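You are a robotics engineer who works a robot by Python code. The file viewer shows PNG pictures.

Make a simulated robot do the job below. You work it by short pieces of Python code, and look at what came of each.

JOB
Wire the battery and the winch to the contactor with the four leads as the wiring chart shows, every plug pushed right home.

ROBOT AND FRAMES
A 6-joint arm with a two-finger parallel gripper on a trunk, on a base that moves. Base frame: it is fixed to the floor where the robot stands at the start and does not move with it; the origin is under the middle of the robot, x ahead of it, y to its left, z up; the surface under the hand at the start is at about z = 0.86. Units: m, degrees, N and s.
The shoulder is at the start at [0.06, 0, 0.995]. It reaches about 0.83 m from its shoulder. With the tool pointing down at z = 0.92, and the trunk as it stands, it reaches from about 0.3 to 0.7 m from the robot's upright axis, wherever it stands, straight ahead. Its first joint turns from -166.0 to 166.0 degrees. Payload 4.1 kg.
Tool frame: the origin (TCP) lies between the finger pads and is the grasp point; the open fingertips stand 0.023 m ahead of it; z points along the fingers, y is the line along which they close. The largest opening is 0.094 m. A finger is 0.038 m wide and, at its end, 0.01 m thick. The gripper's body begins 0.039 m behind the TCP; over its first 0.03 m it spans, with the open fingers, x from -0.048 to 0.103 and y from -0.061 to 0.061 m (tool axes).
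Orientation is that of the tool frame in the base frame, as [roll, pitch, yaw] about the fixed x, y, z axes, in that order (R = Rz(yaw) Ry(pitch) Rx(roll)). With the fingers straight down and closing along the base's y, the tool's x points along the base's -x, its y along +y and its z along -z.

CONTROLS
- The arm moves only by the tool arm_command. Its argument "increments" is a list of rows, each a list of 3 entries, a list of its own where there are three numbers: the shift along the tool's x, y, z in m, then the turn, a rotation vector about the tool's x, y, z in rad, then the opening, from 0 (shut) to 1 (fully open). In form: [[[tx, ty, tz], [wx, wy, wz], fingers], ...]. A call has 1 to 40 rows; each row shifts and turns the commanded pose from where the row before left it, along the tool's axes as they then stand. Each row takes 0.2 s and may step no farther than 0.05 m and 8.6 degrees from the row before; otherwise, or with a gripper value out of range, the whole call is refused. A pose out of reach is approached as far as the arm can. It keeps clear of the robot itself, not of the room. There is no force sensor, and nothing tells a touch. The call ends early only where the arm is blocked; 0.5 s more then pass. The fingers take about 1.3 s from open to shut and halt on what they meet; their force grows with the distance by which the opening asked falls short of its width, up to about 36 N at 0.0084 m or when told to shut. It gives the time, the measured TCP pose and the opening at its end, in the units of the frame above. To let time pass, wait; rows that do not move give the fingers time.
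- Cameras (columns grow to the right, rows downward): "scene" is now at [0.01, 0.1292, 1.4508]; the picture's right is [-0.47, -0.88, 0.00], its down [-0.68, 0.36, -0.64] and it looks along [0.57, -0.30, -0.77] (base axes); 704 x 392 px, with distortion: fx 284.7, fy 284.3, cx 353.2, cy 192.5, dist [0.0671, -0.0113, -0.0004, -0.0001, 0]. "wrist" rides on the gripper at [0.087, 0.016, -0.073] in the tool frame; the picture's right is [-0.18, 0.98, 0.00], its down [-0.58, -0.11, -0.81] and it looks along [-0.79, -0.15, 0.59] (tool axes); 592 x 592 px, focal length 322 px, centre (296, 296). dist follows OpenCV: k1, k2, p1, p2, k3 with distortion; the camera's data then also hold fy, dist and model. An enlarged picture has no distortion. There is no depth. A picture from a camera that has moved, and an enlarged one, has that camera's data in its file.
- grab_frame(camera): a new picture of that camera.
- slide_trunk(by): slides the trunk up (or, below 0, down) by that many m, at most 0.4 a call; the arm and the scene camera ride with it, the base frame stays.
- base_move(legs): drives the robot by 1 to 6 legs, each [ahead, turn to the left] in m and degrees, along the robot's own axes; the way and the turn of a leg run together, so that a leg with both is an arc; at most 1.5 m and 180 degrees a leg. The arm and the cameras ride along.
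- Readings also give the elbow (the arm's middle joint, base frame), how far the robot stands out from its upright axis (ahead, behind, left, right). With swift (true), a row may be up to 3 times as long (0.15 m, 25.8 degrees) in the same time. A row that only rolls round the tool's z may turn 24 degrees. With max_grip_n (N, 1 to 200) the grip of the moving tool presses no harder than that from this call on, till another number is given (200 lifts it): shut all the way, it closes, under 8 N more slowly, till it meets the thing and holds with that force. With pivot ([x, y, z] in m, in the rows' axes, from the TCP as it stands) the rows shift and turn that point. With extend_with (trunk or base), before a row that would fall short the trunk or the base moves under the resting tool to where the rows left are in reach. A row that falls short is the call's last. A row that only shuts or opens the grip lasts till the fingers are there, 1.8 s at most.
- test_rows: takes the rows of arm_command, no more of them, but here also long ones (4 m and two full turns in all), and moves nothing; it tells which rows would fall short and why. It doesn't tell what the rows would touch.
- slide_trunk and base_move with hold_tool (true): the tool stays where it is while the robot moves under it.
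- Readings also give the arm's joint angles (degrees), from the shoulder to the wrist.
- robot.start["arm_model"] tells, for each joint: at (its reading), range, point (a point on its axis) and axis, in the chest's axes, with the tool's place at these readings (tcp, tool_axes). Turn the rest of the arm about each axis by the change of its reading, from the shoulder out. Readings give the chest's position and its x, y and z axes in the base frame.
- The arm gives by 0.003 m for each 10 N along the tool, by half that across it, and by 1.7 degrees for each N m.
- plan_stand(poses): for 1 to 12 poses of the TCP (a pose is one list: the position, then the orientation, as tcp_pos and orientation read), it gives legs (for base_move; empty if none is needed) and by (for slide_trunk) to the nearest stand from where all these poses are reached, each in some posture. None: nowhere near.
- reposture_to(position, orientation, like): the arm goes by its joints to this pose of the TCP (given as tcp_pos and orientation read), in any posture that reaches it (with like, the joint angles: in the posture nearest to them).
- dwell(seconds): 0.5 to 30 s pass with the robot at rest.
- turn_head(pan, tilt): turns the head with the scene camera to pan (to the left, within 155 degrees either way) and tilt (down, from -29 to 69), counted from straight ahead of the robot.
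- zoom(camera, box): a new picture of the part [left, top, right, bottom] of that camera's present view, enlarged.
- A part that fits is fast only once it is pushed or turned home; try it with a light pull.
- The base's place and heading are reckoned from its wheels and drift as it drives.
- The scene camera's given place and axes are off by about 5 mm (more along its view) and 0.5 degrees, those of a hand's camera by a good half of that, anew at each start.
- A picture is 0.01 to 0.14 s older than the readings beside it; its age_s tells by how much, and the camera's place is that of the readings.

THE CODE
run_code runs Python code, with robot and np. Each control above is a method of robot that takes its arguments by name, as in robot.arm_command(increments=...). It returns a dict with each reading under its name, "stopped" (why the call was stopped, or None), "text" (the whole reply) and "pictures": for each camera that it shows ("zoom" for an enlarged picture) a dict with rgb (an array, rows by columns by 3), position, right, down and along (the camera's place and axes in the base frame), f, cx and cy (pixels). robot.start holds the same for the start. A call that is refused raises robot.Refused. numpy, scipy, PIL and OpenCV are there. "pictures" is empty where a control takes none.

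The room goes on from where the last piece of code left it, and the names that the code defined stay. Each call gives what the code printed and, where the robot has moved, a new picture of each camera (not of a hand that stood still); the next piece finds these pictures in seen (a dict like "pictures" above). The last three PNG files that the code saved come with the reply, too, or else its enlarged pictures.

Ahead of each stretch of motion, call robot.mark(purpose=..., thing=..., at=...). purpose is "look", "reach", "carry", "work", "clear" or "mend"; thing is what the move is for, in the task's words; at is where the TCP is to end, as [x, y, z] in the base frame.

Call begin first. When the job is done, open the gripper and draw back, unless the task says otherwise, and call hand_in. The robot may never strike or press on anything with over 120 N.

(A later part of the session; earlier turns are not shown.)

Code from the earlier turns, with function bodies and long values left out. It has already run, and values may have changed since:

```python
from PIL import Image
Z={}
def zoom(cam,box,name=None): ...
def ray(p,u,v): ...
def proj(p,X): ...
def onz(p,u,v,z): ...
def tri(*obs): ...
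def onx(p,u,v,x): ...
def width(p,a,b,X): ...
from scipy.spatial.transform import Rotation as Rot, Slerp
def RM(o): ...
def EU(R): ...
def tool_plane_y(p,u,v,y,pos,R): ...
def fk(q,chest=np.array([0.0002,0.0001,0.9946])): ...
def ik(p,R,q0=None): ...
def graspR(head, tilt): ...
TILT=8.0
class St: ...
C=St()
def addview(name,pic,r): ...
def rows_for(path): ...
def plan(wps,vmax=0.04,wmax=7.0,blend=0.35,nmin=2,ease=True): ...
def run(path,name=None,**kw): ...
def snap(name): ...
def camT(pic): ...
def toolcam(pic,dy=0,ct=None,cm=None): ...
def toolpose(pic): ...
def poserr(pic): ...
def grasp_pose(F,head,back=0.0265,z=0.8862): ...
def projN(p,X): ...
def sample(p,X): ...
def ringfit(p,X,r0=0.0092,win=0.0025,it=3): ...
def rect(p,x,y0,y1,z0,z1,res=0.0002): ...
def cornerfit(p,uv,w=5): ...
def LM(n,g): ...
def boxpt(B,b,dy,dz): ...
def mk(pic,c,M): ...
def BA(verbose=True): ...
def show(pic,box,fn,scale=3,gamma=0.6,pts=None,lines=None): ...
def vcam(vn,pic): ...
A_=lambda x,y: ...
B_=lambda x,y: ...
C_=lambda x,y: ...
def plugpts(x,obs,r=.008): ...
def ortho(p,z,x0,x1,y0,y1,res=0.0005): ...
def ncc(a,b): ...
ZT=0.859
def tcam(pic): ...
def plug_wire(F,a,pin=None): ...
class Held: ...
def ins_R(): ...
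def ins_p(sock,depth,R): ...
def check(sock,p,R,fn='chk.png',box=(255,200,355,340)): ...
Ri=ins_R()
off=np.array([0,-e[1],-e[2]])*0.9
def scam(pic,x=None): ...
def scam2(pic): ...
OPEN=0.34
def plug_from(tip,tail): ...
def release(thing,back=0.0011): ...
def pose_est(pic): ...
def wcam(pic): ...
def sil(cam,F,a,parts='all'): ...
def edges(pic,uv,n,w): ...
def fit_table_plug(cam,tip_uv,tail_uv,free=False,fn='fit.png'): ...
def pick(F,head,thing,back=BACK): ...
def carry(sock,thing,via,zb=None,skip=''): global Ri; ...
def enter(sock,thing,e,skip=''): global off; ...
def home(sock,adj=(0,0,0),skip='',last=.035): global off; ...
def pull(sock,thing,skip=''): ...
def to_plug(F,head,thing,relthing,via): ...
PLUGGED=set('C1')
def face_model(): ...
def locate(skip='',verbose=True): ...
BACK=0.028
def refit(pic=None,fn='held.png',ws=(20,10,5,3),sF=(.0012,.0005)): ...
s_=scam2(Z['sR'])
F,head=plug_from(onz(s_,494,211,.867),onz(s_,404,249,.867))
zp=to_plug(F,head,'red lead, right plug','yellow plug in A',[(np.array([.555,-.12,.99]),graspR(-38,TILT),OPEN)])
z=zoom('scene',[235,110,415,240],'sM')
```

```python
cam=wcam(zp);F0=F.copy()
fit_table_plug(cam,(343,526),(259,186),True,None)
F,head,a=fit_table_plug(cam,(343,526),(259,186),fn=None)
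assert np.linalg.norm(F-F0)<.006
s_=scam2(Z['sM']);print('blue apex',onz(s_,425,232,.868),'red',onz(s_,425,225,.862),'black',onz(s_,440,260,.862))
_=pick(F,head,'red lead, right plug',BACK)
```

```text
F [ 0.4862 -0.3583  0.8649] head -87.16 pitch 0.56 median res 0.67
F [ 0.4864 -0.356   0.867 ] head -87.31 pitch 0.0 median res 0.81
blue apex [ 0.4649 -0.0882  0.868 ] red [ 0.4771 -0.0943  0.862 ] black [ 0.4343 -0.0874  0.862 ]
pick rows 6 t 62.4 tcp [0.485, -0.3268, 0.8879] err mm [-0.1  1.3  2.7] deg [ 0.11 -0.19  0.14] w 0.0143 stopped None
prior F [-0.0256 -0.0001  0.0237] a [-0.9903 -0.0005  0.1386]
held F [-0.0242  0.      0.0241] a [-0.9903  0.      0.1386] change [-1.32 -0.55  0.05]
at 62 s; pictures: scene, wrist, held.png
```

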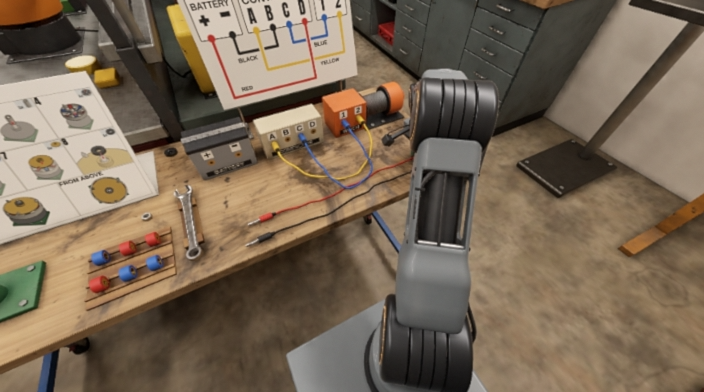

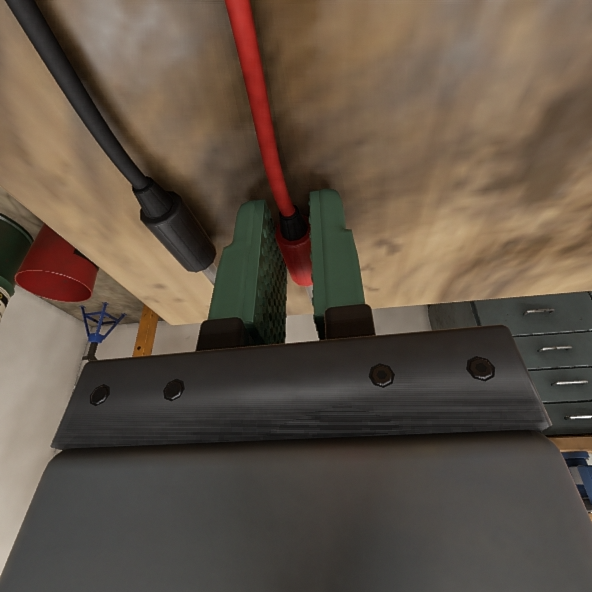

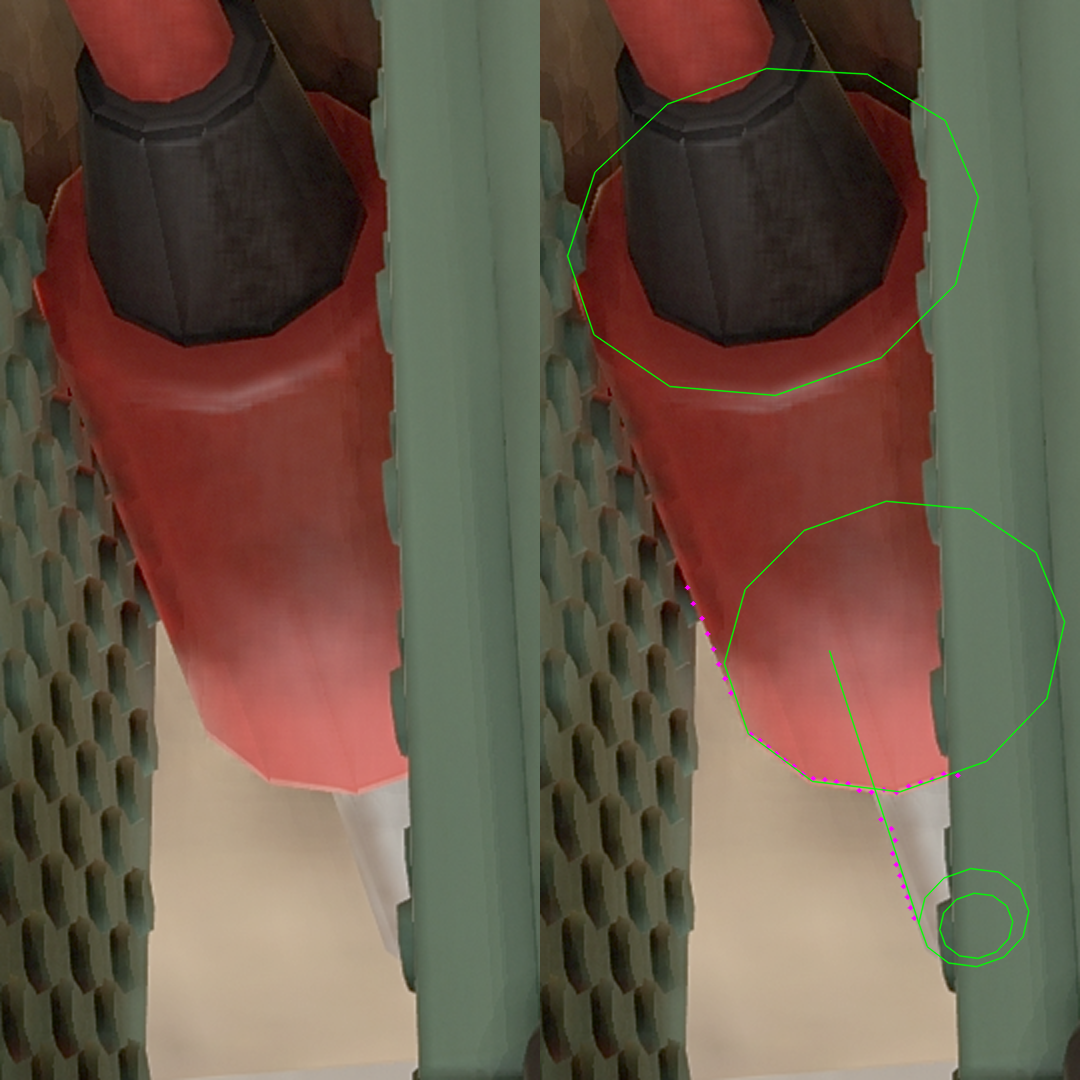

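```python
e=carry('D','red plug to contactor socket D',[(C.p+[-.008,.004,.04],graspR(-85,TILT),0),(np.array([.435,-.255,.955]),graspR(-62,TILT),0),(np.array([.47,-.15,.975]),graspR(-22,TILT),0),(np.array([.555,-.083,.955]),graspR(-3,TILT),0)])
```

```text
every row is in reach
pre D rows 18 t 66.4 tcp [0.6112, -0.0757, 0.9363] err mm [ 0.3 -0.8  2. ] deg [ 0.2  -0.23  0.  ] w 0.0143 stopped None
held F [-0.0242  0.0001  0.0241] a [-0.9903  0.      0.1386] change [ 0.01 -0.02  0.01]
inliers {'1p': '15/15', '2p': '32/32', 'Ap': '27/27', 'B': '60/60', 'Bp': '17/17', 'Cp': '13/13', 'D': '17/18', 'Dp': '7/7'} 
 pose-cmd mm [ 0.4  -0.47  1.45] deg [ 0.14 -0.15 -0.09]
tip - socket mm [-9.54 -0.46  1.57] axis [ 1.     -0.0046  0.0026]
at 67 s; pictures: scene, wrist, chk.png
```

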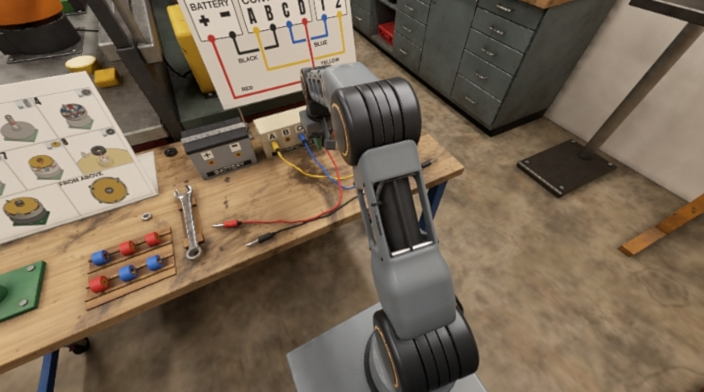

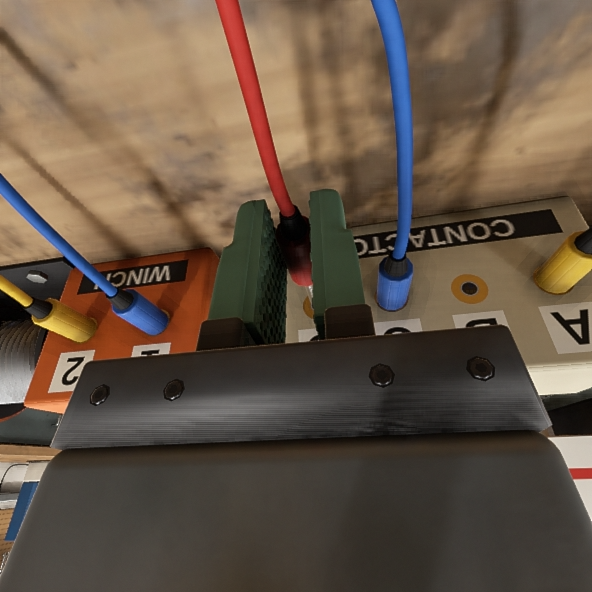

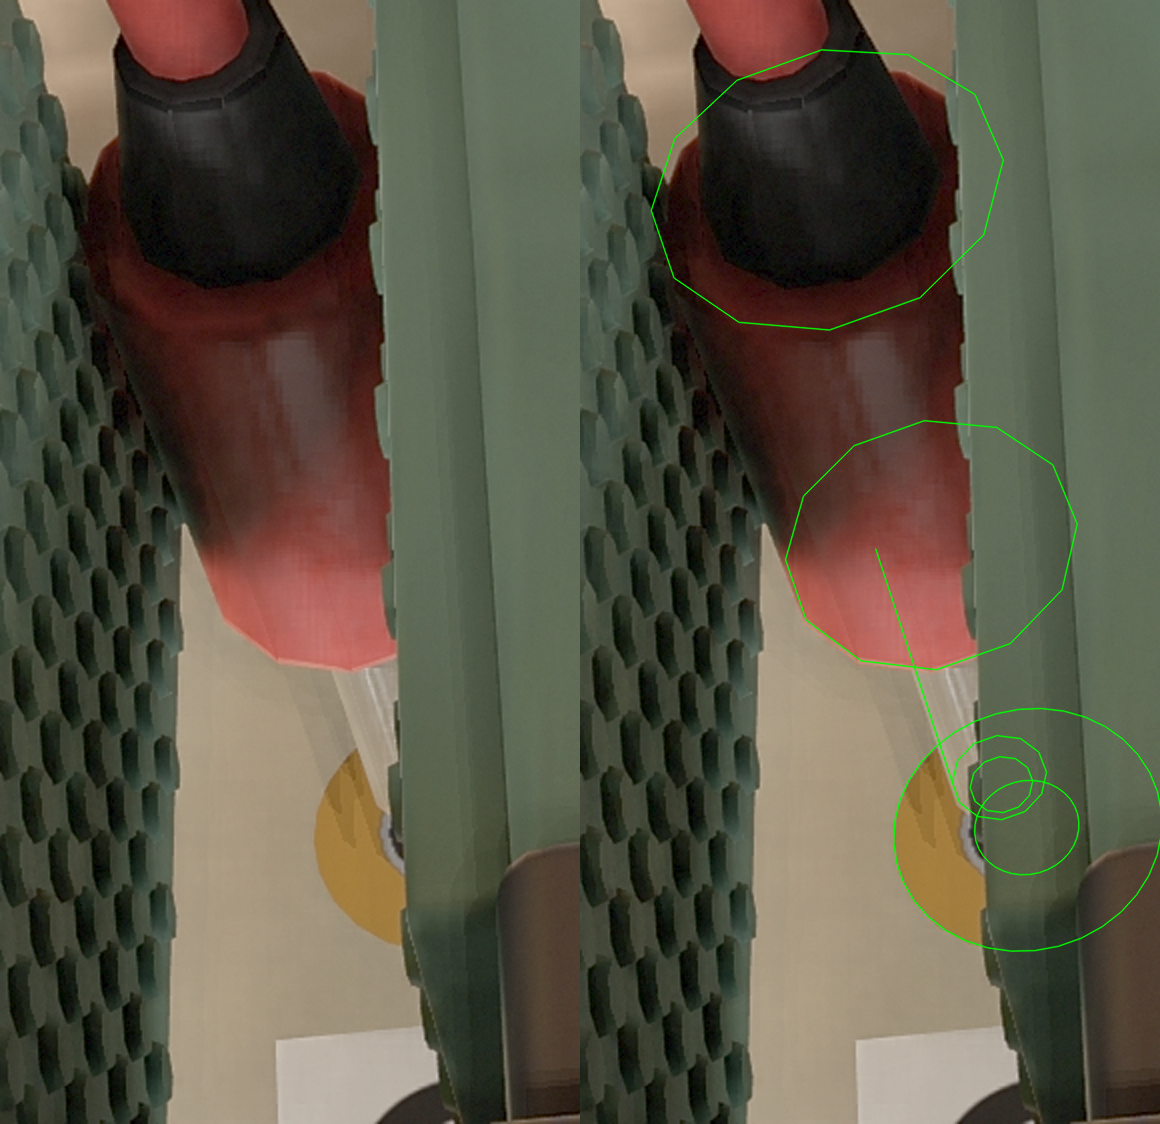

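```python
e=enter('D','push red plug into socket D',e*0.9)
```

```text
enter D rows 5 t 68.0 tcp [0.6259, -0.074, 0.9339] err mm [-1.   0.5  1.1] deg [ 0.1  -0.23 -0.21] w 0.0143 stopped None
inliers {'1p': '21/21', '2p': '44/44', 'Ap': '18/18', 'B': '60/60', 'Bp': '29/29', 'Cp': '16/16', 'D': '18/18', 'Dp': '10/10'} 
 pose-cmd mm [0.3  0.04 1.54] deg [ 0.1  -0.19 -0.22]
tip - socket mm [6.37 0.26 0.29] axis [ 1.     -0.0069  0.0033]
at 68 s; pictures: scene, wrist, chk.png
```

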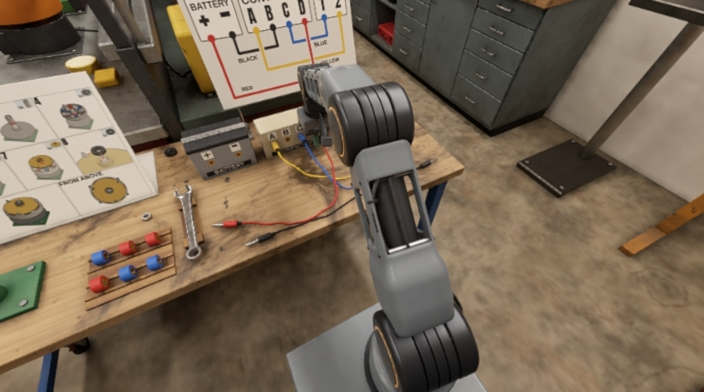

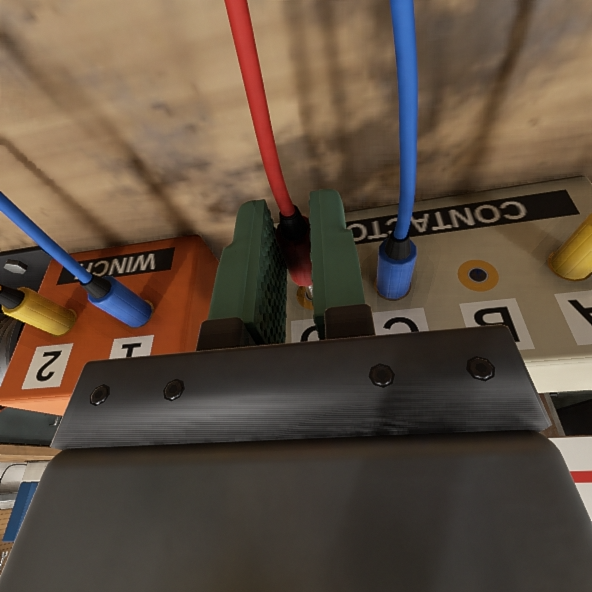

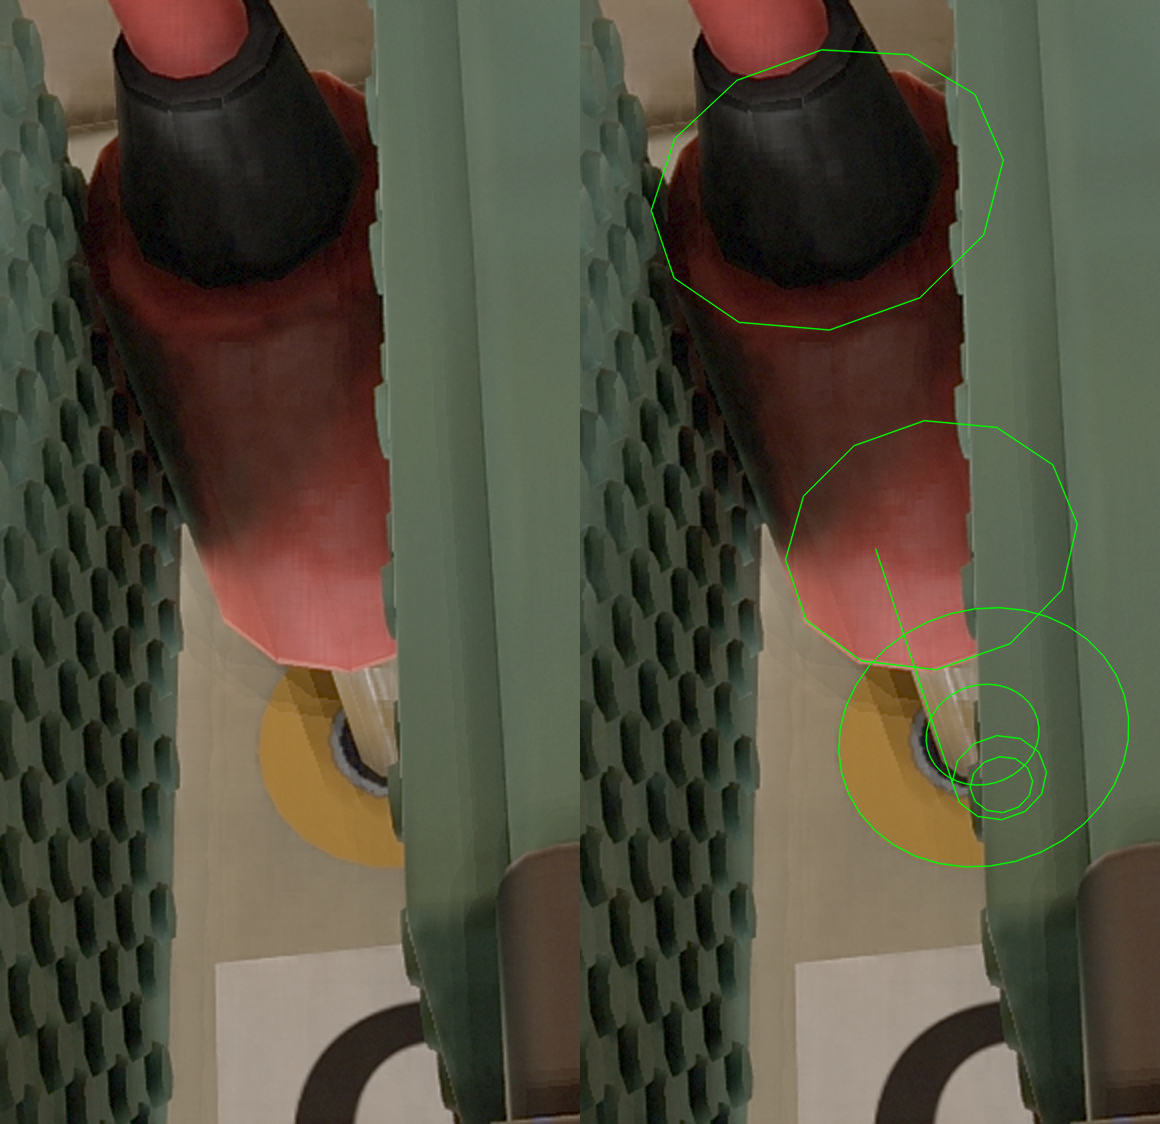

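```python
e=home('D',last=.0345)
```

```text
home D rows 7 t 69.6 tcp [0.6487, -0.0748, 0.9349] err mm [-6.7 -0.2  2.1] deg [ 0.    0.67 -0.13] w 0.0143 stopped None
inliers {'1p': '34/34', '2p': '25/25', 'Ap': '1/1', 'B': '60/60', 'Bp': '39/39', 'Cp': '30/30', 'D': '1/1', 'Dp': '4/4'} 
 pose-cmd mm [-5.63 -0.17  2.27] deg [-0.01  0.75 -0.18]
tip - socket mm [28.59 -0.02  0.1 ] axis [ 0.9999 -0.0061 -0.0131]
at 70 s; pictures: scene, wrist, chk.png
```

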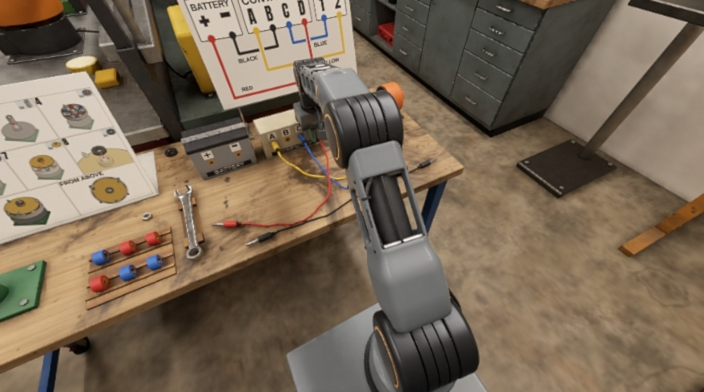

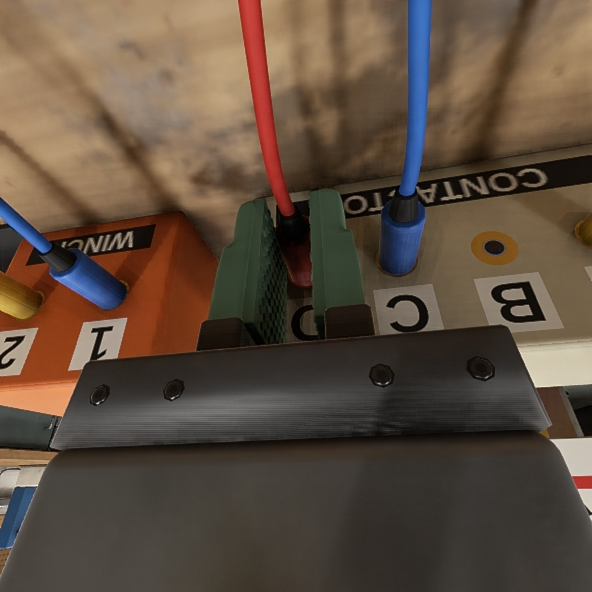

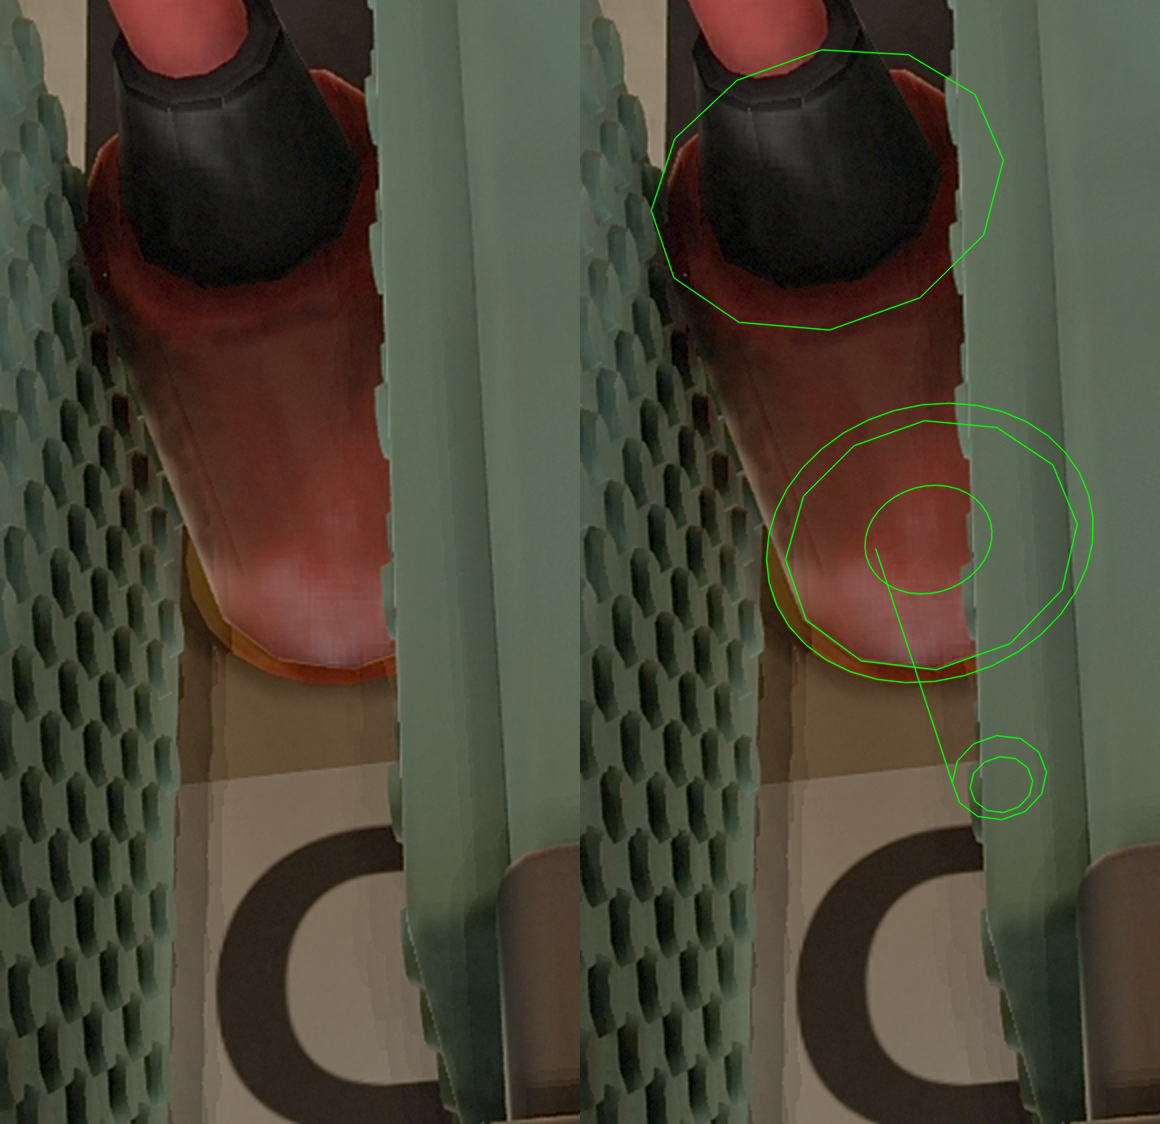

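```python
def pull(sock,thing,d1=.028):
    robot.mark(purpose='work',thing=thing,at=list(map(float,ins_p(sock,d1,Ri))))
    run([(ins_p(sock,d,Ri)+off,Ri,0) for d in (.031,d1)],'pull '+sock)
    p,R=locate();e,_=check(sock,p,R);return e
e=pull('D','light pull on red plug in D',.0277)
z=zoom('scene',[180,185,310,260],'sL');Image.fromarray(z['rgb']).save('s.png')
```

```text
pull D rows 2 t 70.2 tcp [0.6497, -0.0757, 0.9336] err mm [ 1.1 -1.1  0.8] deg [-0.1   0.07 -0.14] w 0.0143 stopped None
inliers {'1p': '33/33', '2p': '25/25', 'Ap': '1/1', 'B': '60/60', 'Bp': '38/38', 'Cp': '29/29', 'D': '1/1', 'Dp': '4/4'} 
 pose-cmd mm [ 0.92 -0.07  1.76] deg [-0.1   0.09 -0.28]
tip - socket mm [28.59 -0.04  0.24] axis [ 1.     -0.0079 -0.0016]
at 70 s; pictures: scene, wrist, chk.png, s.png
```

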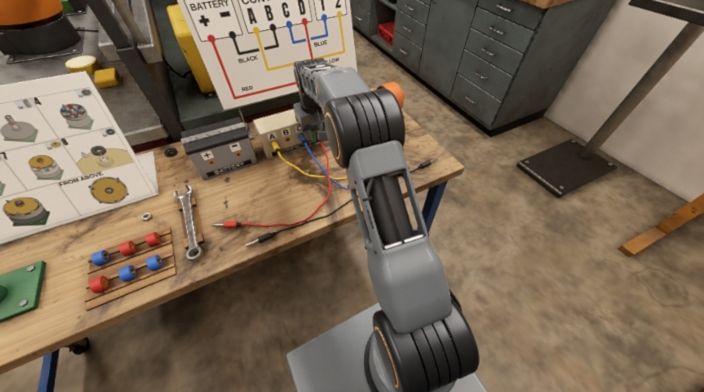

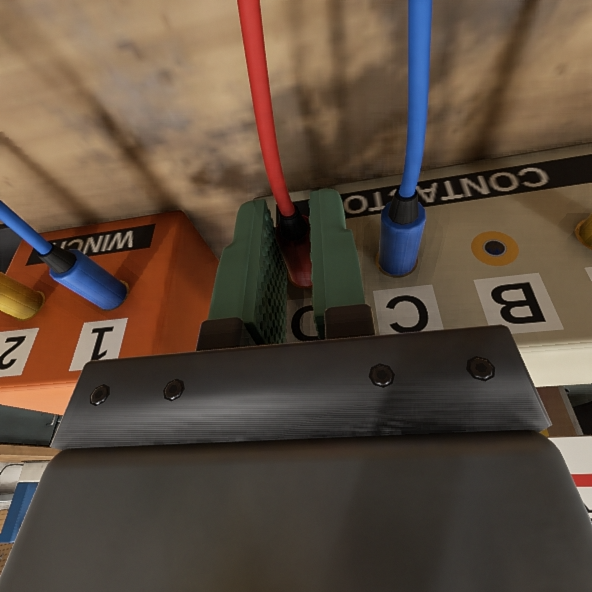

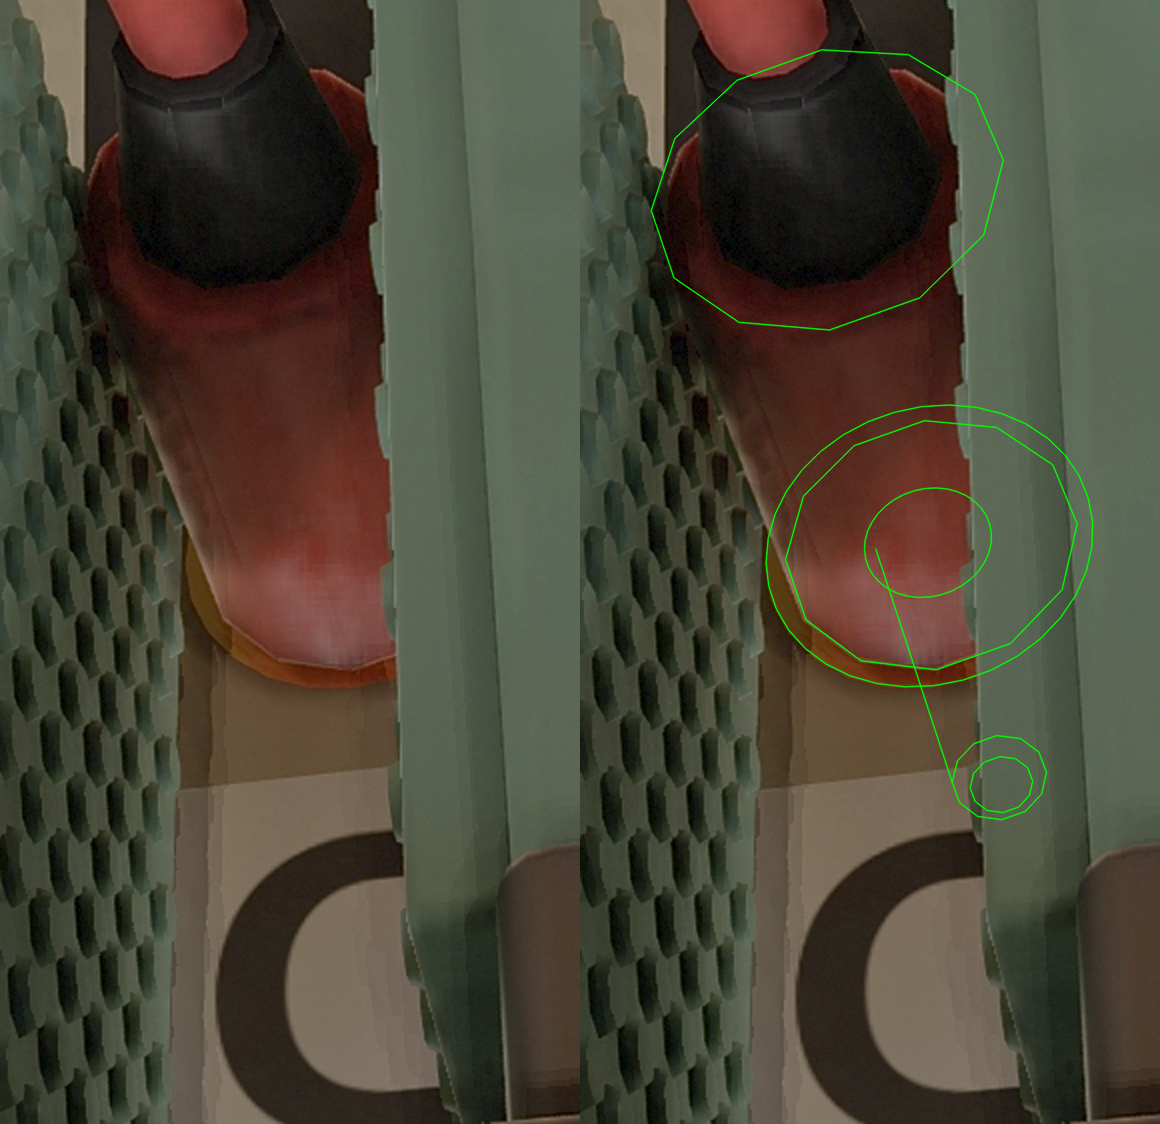

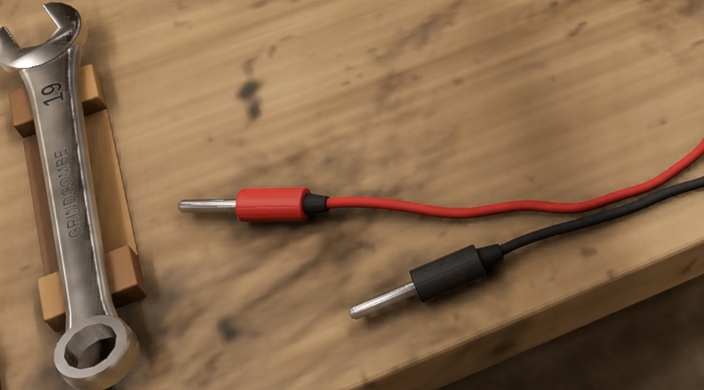

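```python
PLUGGED.add('D');print(C.last['chest position'],C.last['robot x, y, heading'])
s_=scam2(Z['sL']);F,head=plug_from(onz(s_,178,206,.867),onz(s_,328,203,.867));print(F,head,'stand',onz(s_,145,297,ZT),onz(s_,135,245,ZT))
zp=to_plug(F,head,'red lead, left plug','red plug in D',[(np.array([.565,.03,.99]),graspR(28,TILT),OPEN)])
print(poserr(zp),fk(C.last['joint angles'])[0]-C.p)
```

```text
[-0.0007, -0.0004, 0.9945] [-0.0008, 0.0009, -0.0]
[0.501  0.2351 0.867 ] 63.75460870039486 stand [0.4768 0.2852 0.859 ] [0.5077 0.2847 0.859 ]
every row is in reach
open rows 2 t 71.1 tcp [0.6513, -0.0744, 0.934] err mm [1.6 0.2 1.2] deg [ 0.    0.17 -0.23] w 0.0275 stopped None
pre rows 13 t 74.3 tcp [0.4851, 0.2045, 0.9412] err mm [-0.1  1.4  1.5] deg [-0.31  0.04 -0.07] w 0.0316 stopped None
(array([0.4 , 0.65, 0.64]), array([-0.22,  0.15, -0.07])) [0.0008 0.0015 0.0014]
at 74 s; pictures: scene, wrist, 228_zoom.png
```

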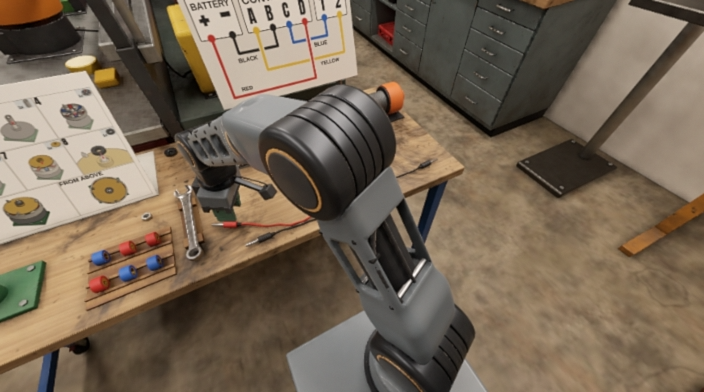

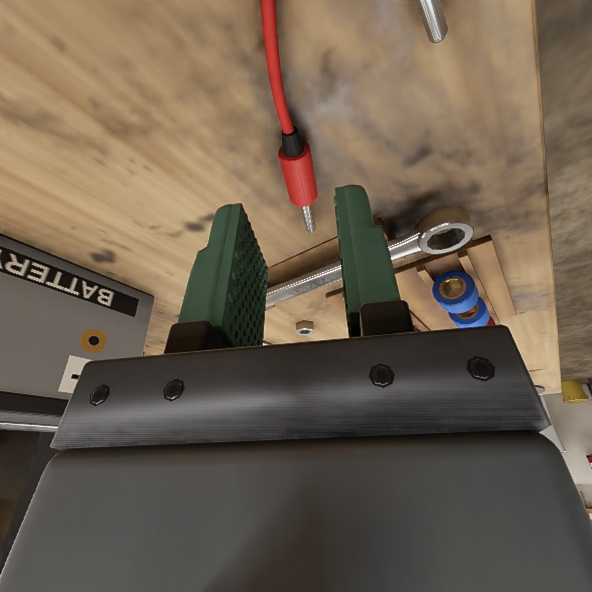

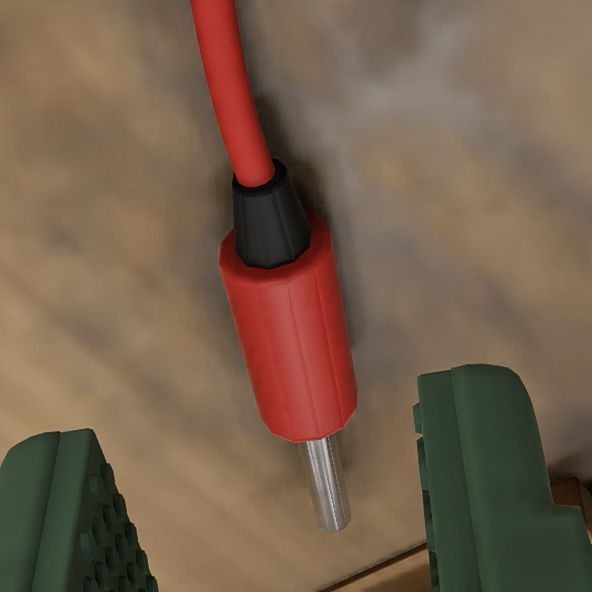

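```python
BIAS=np.array([0.0004,0.0,0.0013])
def pose_est(pic):
    r=C.last;pt,Rt=np.array(r['tcp_pos']),RM(r['orientation']);pc,Rc=toolpose(pic);pj,Rj=fk(r['joint angles'])
    return (2*pt+pc+2*(C.p+BIAS))/5,Rot.from_matrix([Rt,Rc]).mean().as_matrix()
ZG=0.8852-0.001
cam=wcam(zp);F0=F.copy()
fit_table_plug(cam,(335,522),(259,174),True,None)
F,head,a=fit_table_plug(cam,(335,522),(259,174),fn=None)
assert np.linalg.norm(F-F0)<.006
_=pick(F,head,'red lead, left plug',BACK+.0007)
```

```text
F [0.501  0.2337 0.8665] head 63.79 pitch -0.04 median res 0.65
F [0.5007 0.2332 0.867 ] head 63.74 pitch -0.0 median res 0.69
pick rows 6 t 76.3 tcp [0.4887, 0.208, 0.8847] err mm [0.7 0.5 0.5] deg [-0.27  0.13 -0.04] w 0.0147 stopped None
prior F [-0.0255  0.0004  0.0216] a [-0.9908  0.0003  0.1357]
held F [-0.0251  0.      0.0218] a [-0.9908  0.      0.1357] change [-0.35 -0.18  0.04]
at 76 s; pictures: scene, wrist, held.png
```

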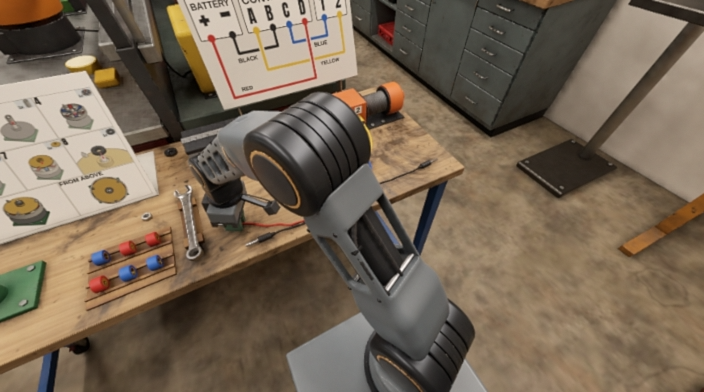

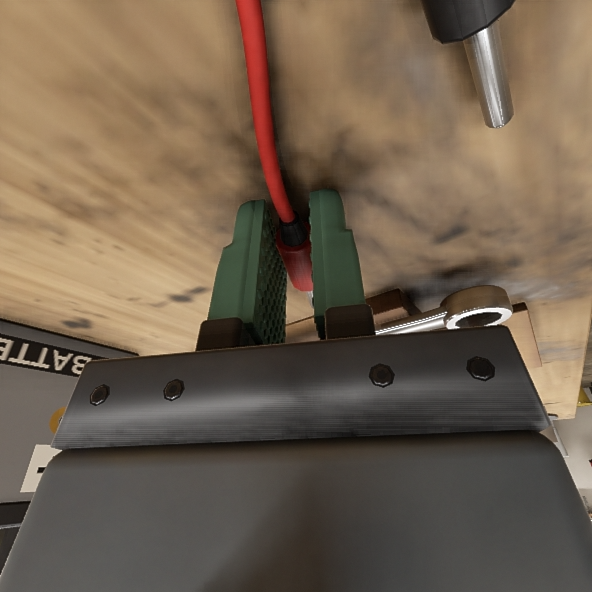

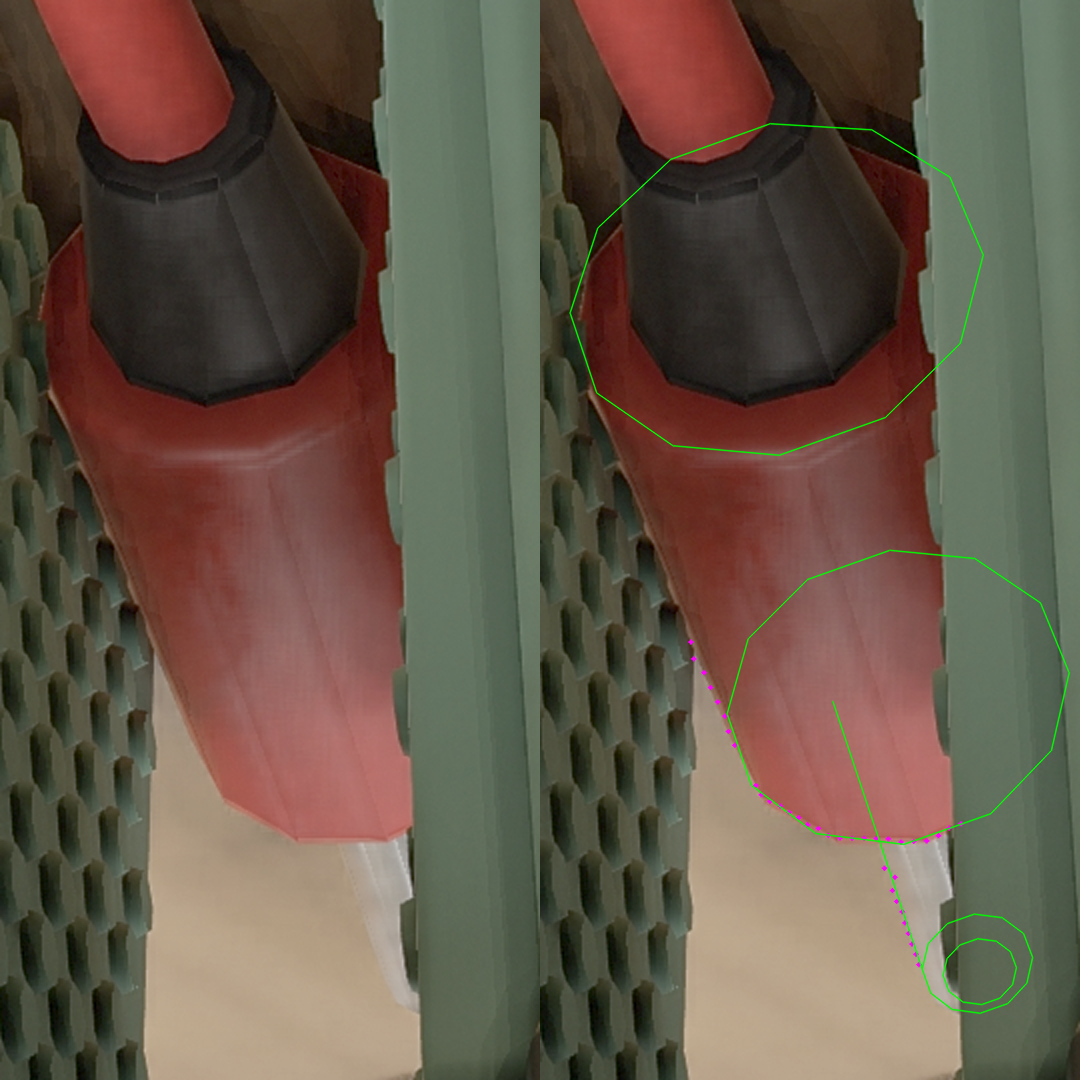

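```python
e=carry('+','red plug to battery + socket',[(C.p+[.002,-.003,.04],graspR(58,TILT),0),(np.array([.55,.208,.938]),graspR(20,TILT),0)])
```

```text
every row is in reach
pre + rows 12 t 79.2 tcp [0.6117, 0.2137, 0.9347] err mm [ 0.7 -1.3  2.6] deg [ 0.3  -0.    0.11] w 0.0147 stopped None
held F [-0.0253  0.0001  0.0217] a [-0.9908  0.      0.1357] change [0.22 0.06 0.03]
inliers {'+': '18/18', '+p': '5/5', '-': '30/30', '-p': '6/6', 'Ap': '44/44', 'B': '24/27', 'Bp': '5/5'} 
 pose-cmd mm [ 1.   -1.16  1.47] deg [0.27 0.03 0.16]
tip - socket mm [-8.79 -0.86  1.5 ] axis [ 1.     -0.0003 -0.0006]
at 79 s; pictures: scene, wrist, chk.png
```

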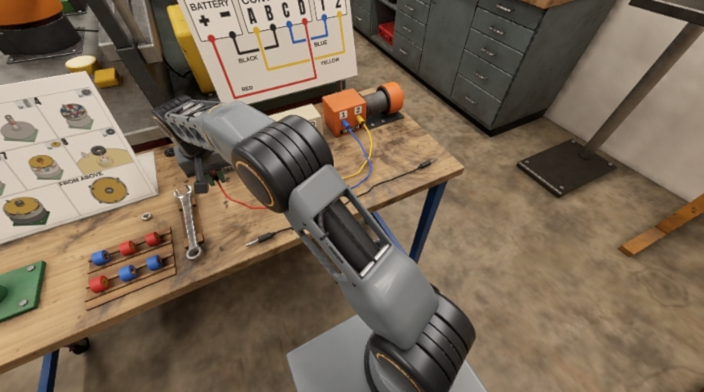

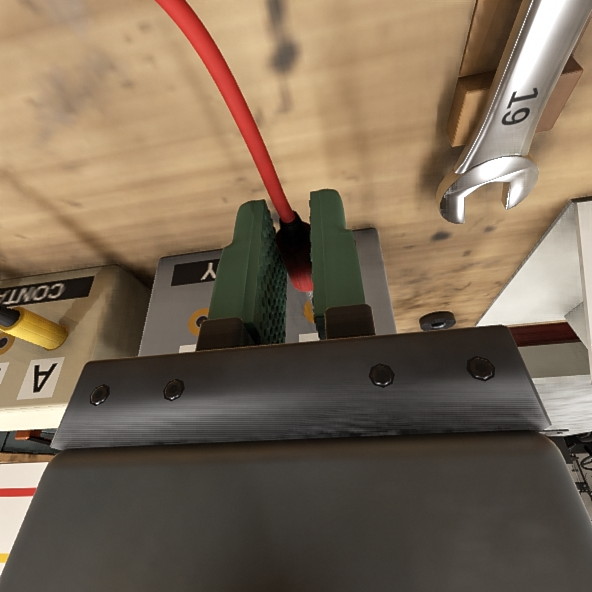

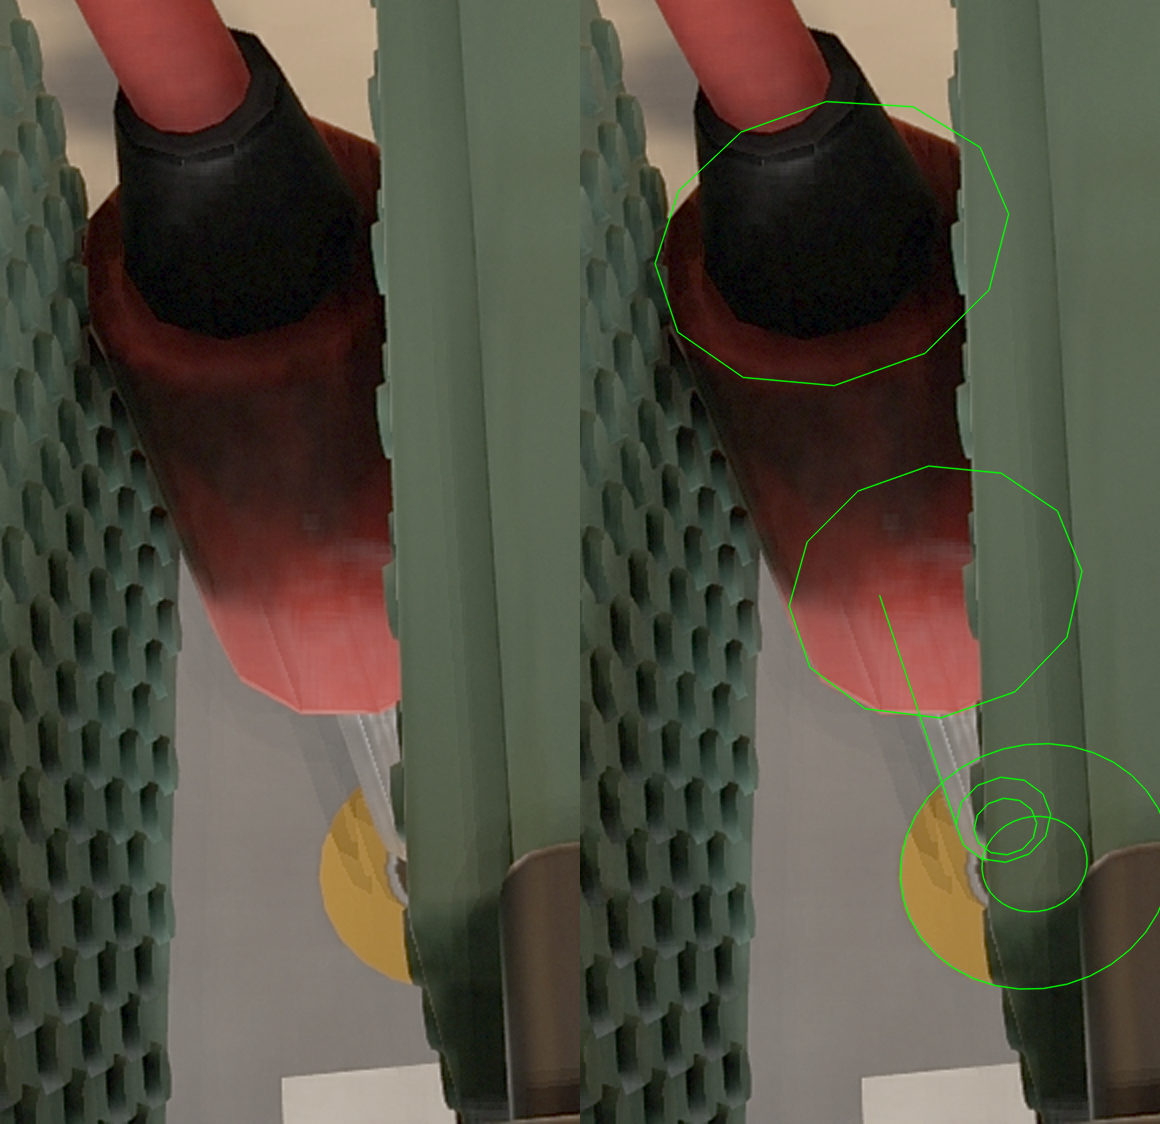

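```python
e=enter('+','push red plug into battery +',e*np.array([1,.8,.95]))
```

```text
enter + rows 5 t 80.5 tcp [0.6291, 0.2154, 0.9326] err mm [ 2.3 -0.2  1.9] deg [ 0.1  -0.1  -0.11] w 0.0146 stopped None
inliers {'+': '20/20', '+p': '9/9', '-': '60/60', '-p': '14/14', 'Ap': '22/28'} 
 pose-cmd mm [ 1.73 -0.58  1.46] deg [ 0.19 -0.03 -0.01]
tip - socket mm [7.74 0.17 0.12] axis [ 1.     -0.0031  0.0004]
at 81 s; pictures: scene, wrist, chk.png
```

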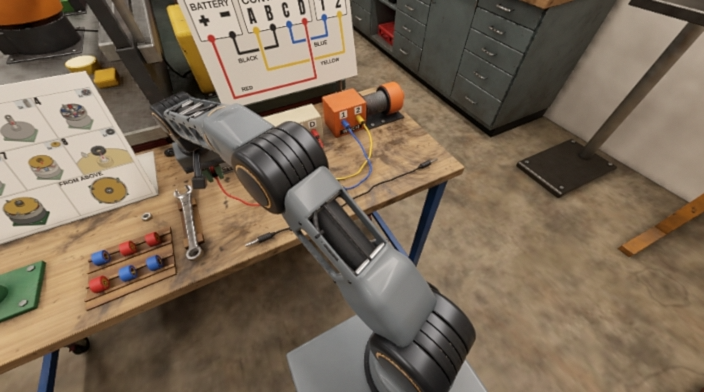

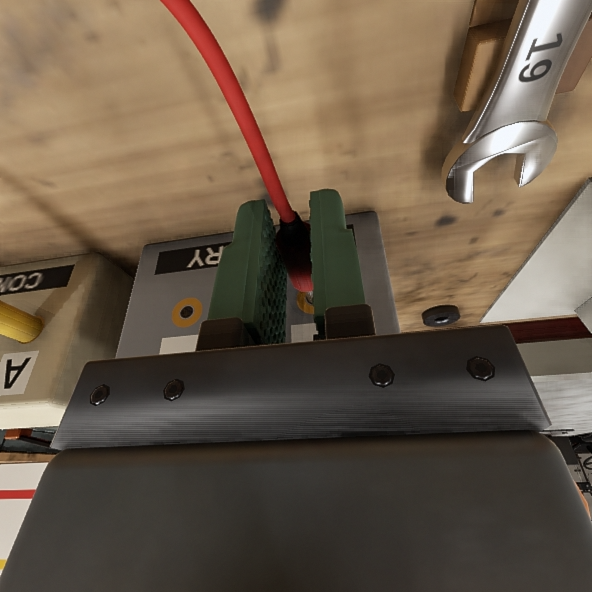

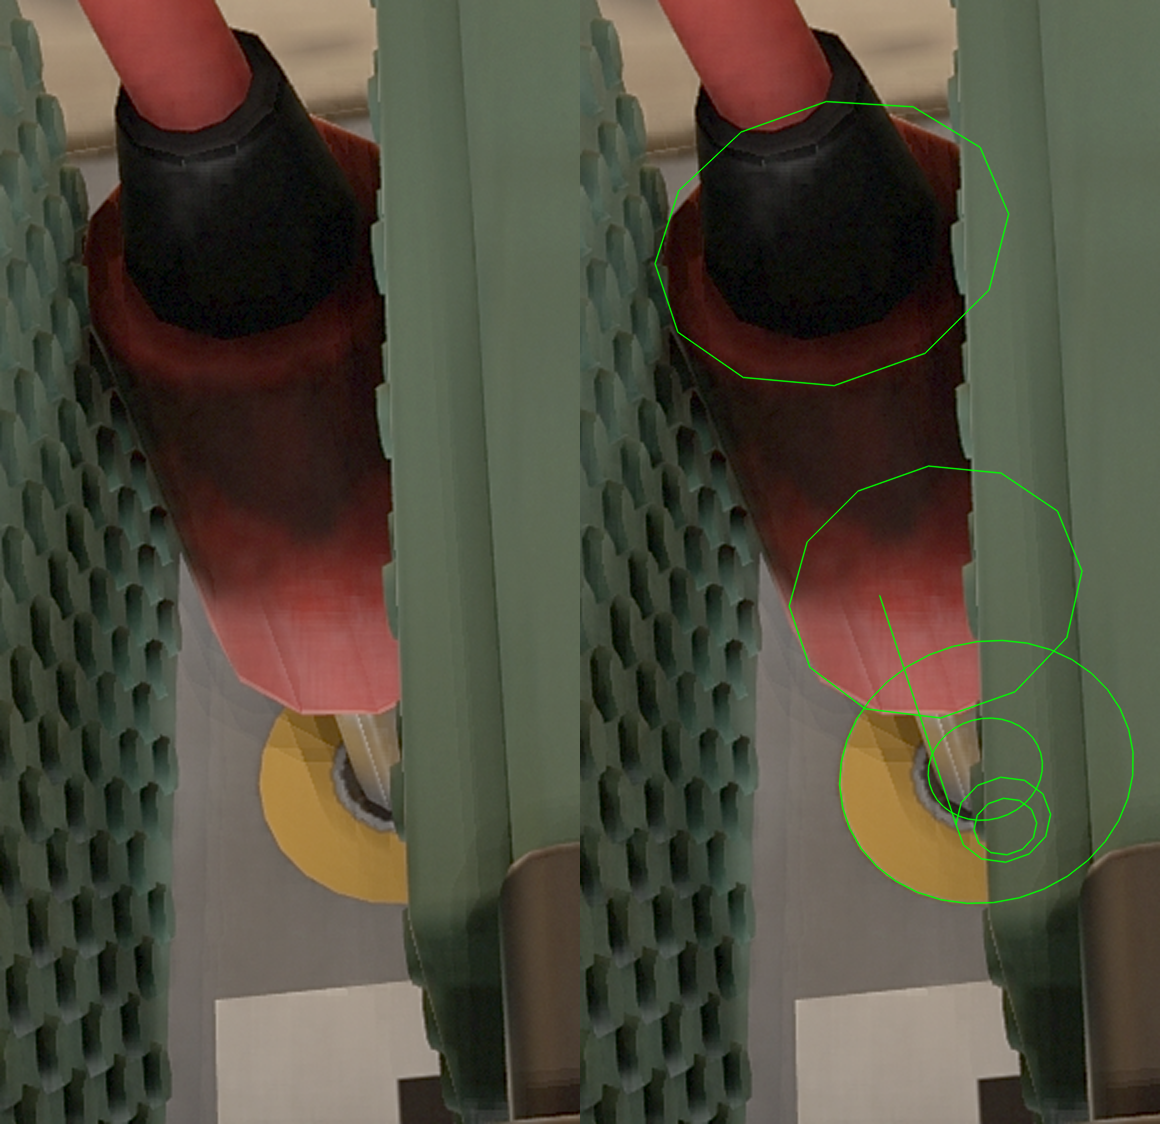

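```python
e=home('+',(-.001,0,0),last=.0345)
```

```text
home + rows 7 t 82.2 tcp [0.6505, 0.2158, 0.9314] err mm [-3.8  0.3  0.7] deg [ 0.    0.5  -0.23] w 0.0146 stopped None
inliers {'+': '10/10', '+p': '5/5', '-': '60/60', '-p': '27/27'} 
 pose-cmd mm [-4.61 -0.14  2.11] deg [-0.04  0.54 -0.27]
tip - socket mm [28.72  0.19  0.22] axis [ 0.9999 -0.0077 -0.0093]
at 82 s; pictures: scene, wrist, chk.png
```

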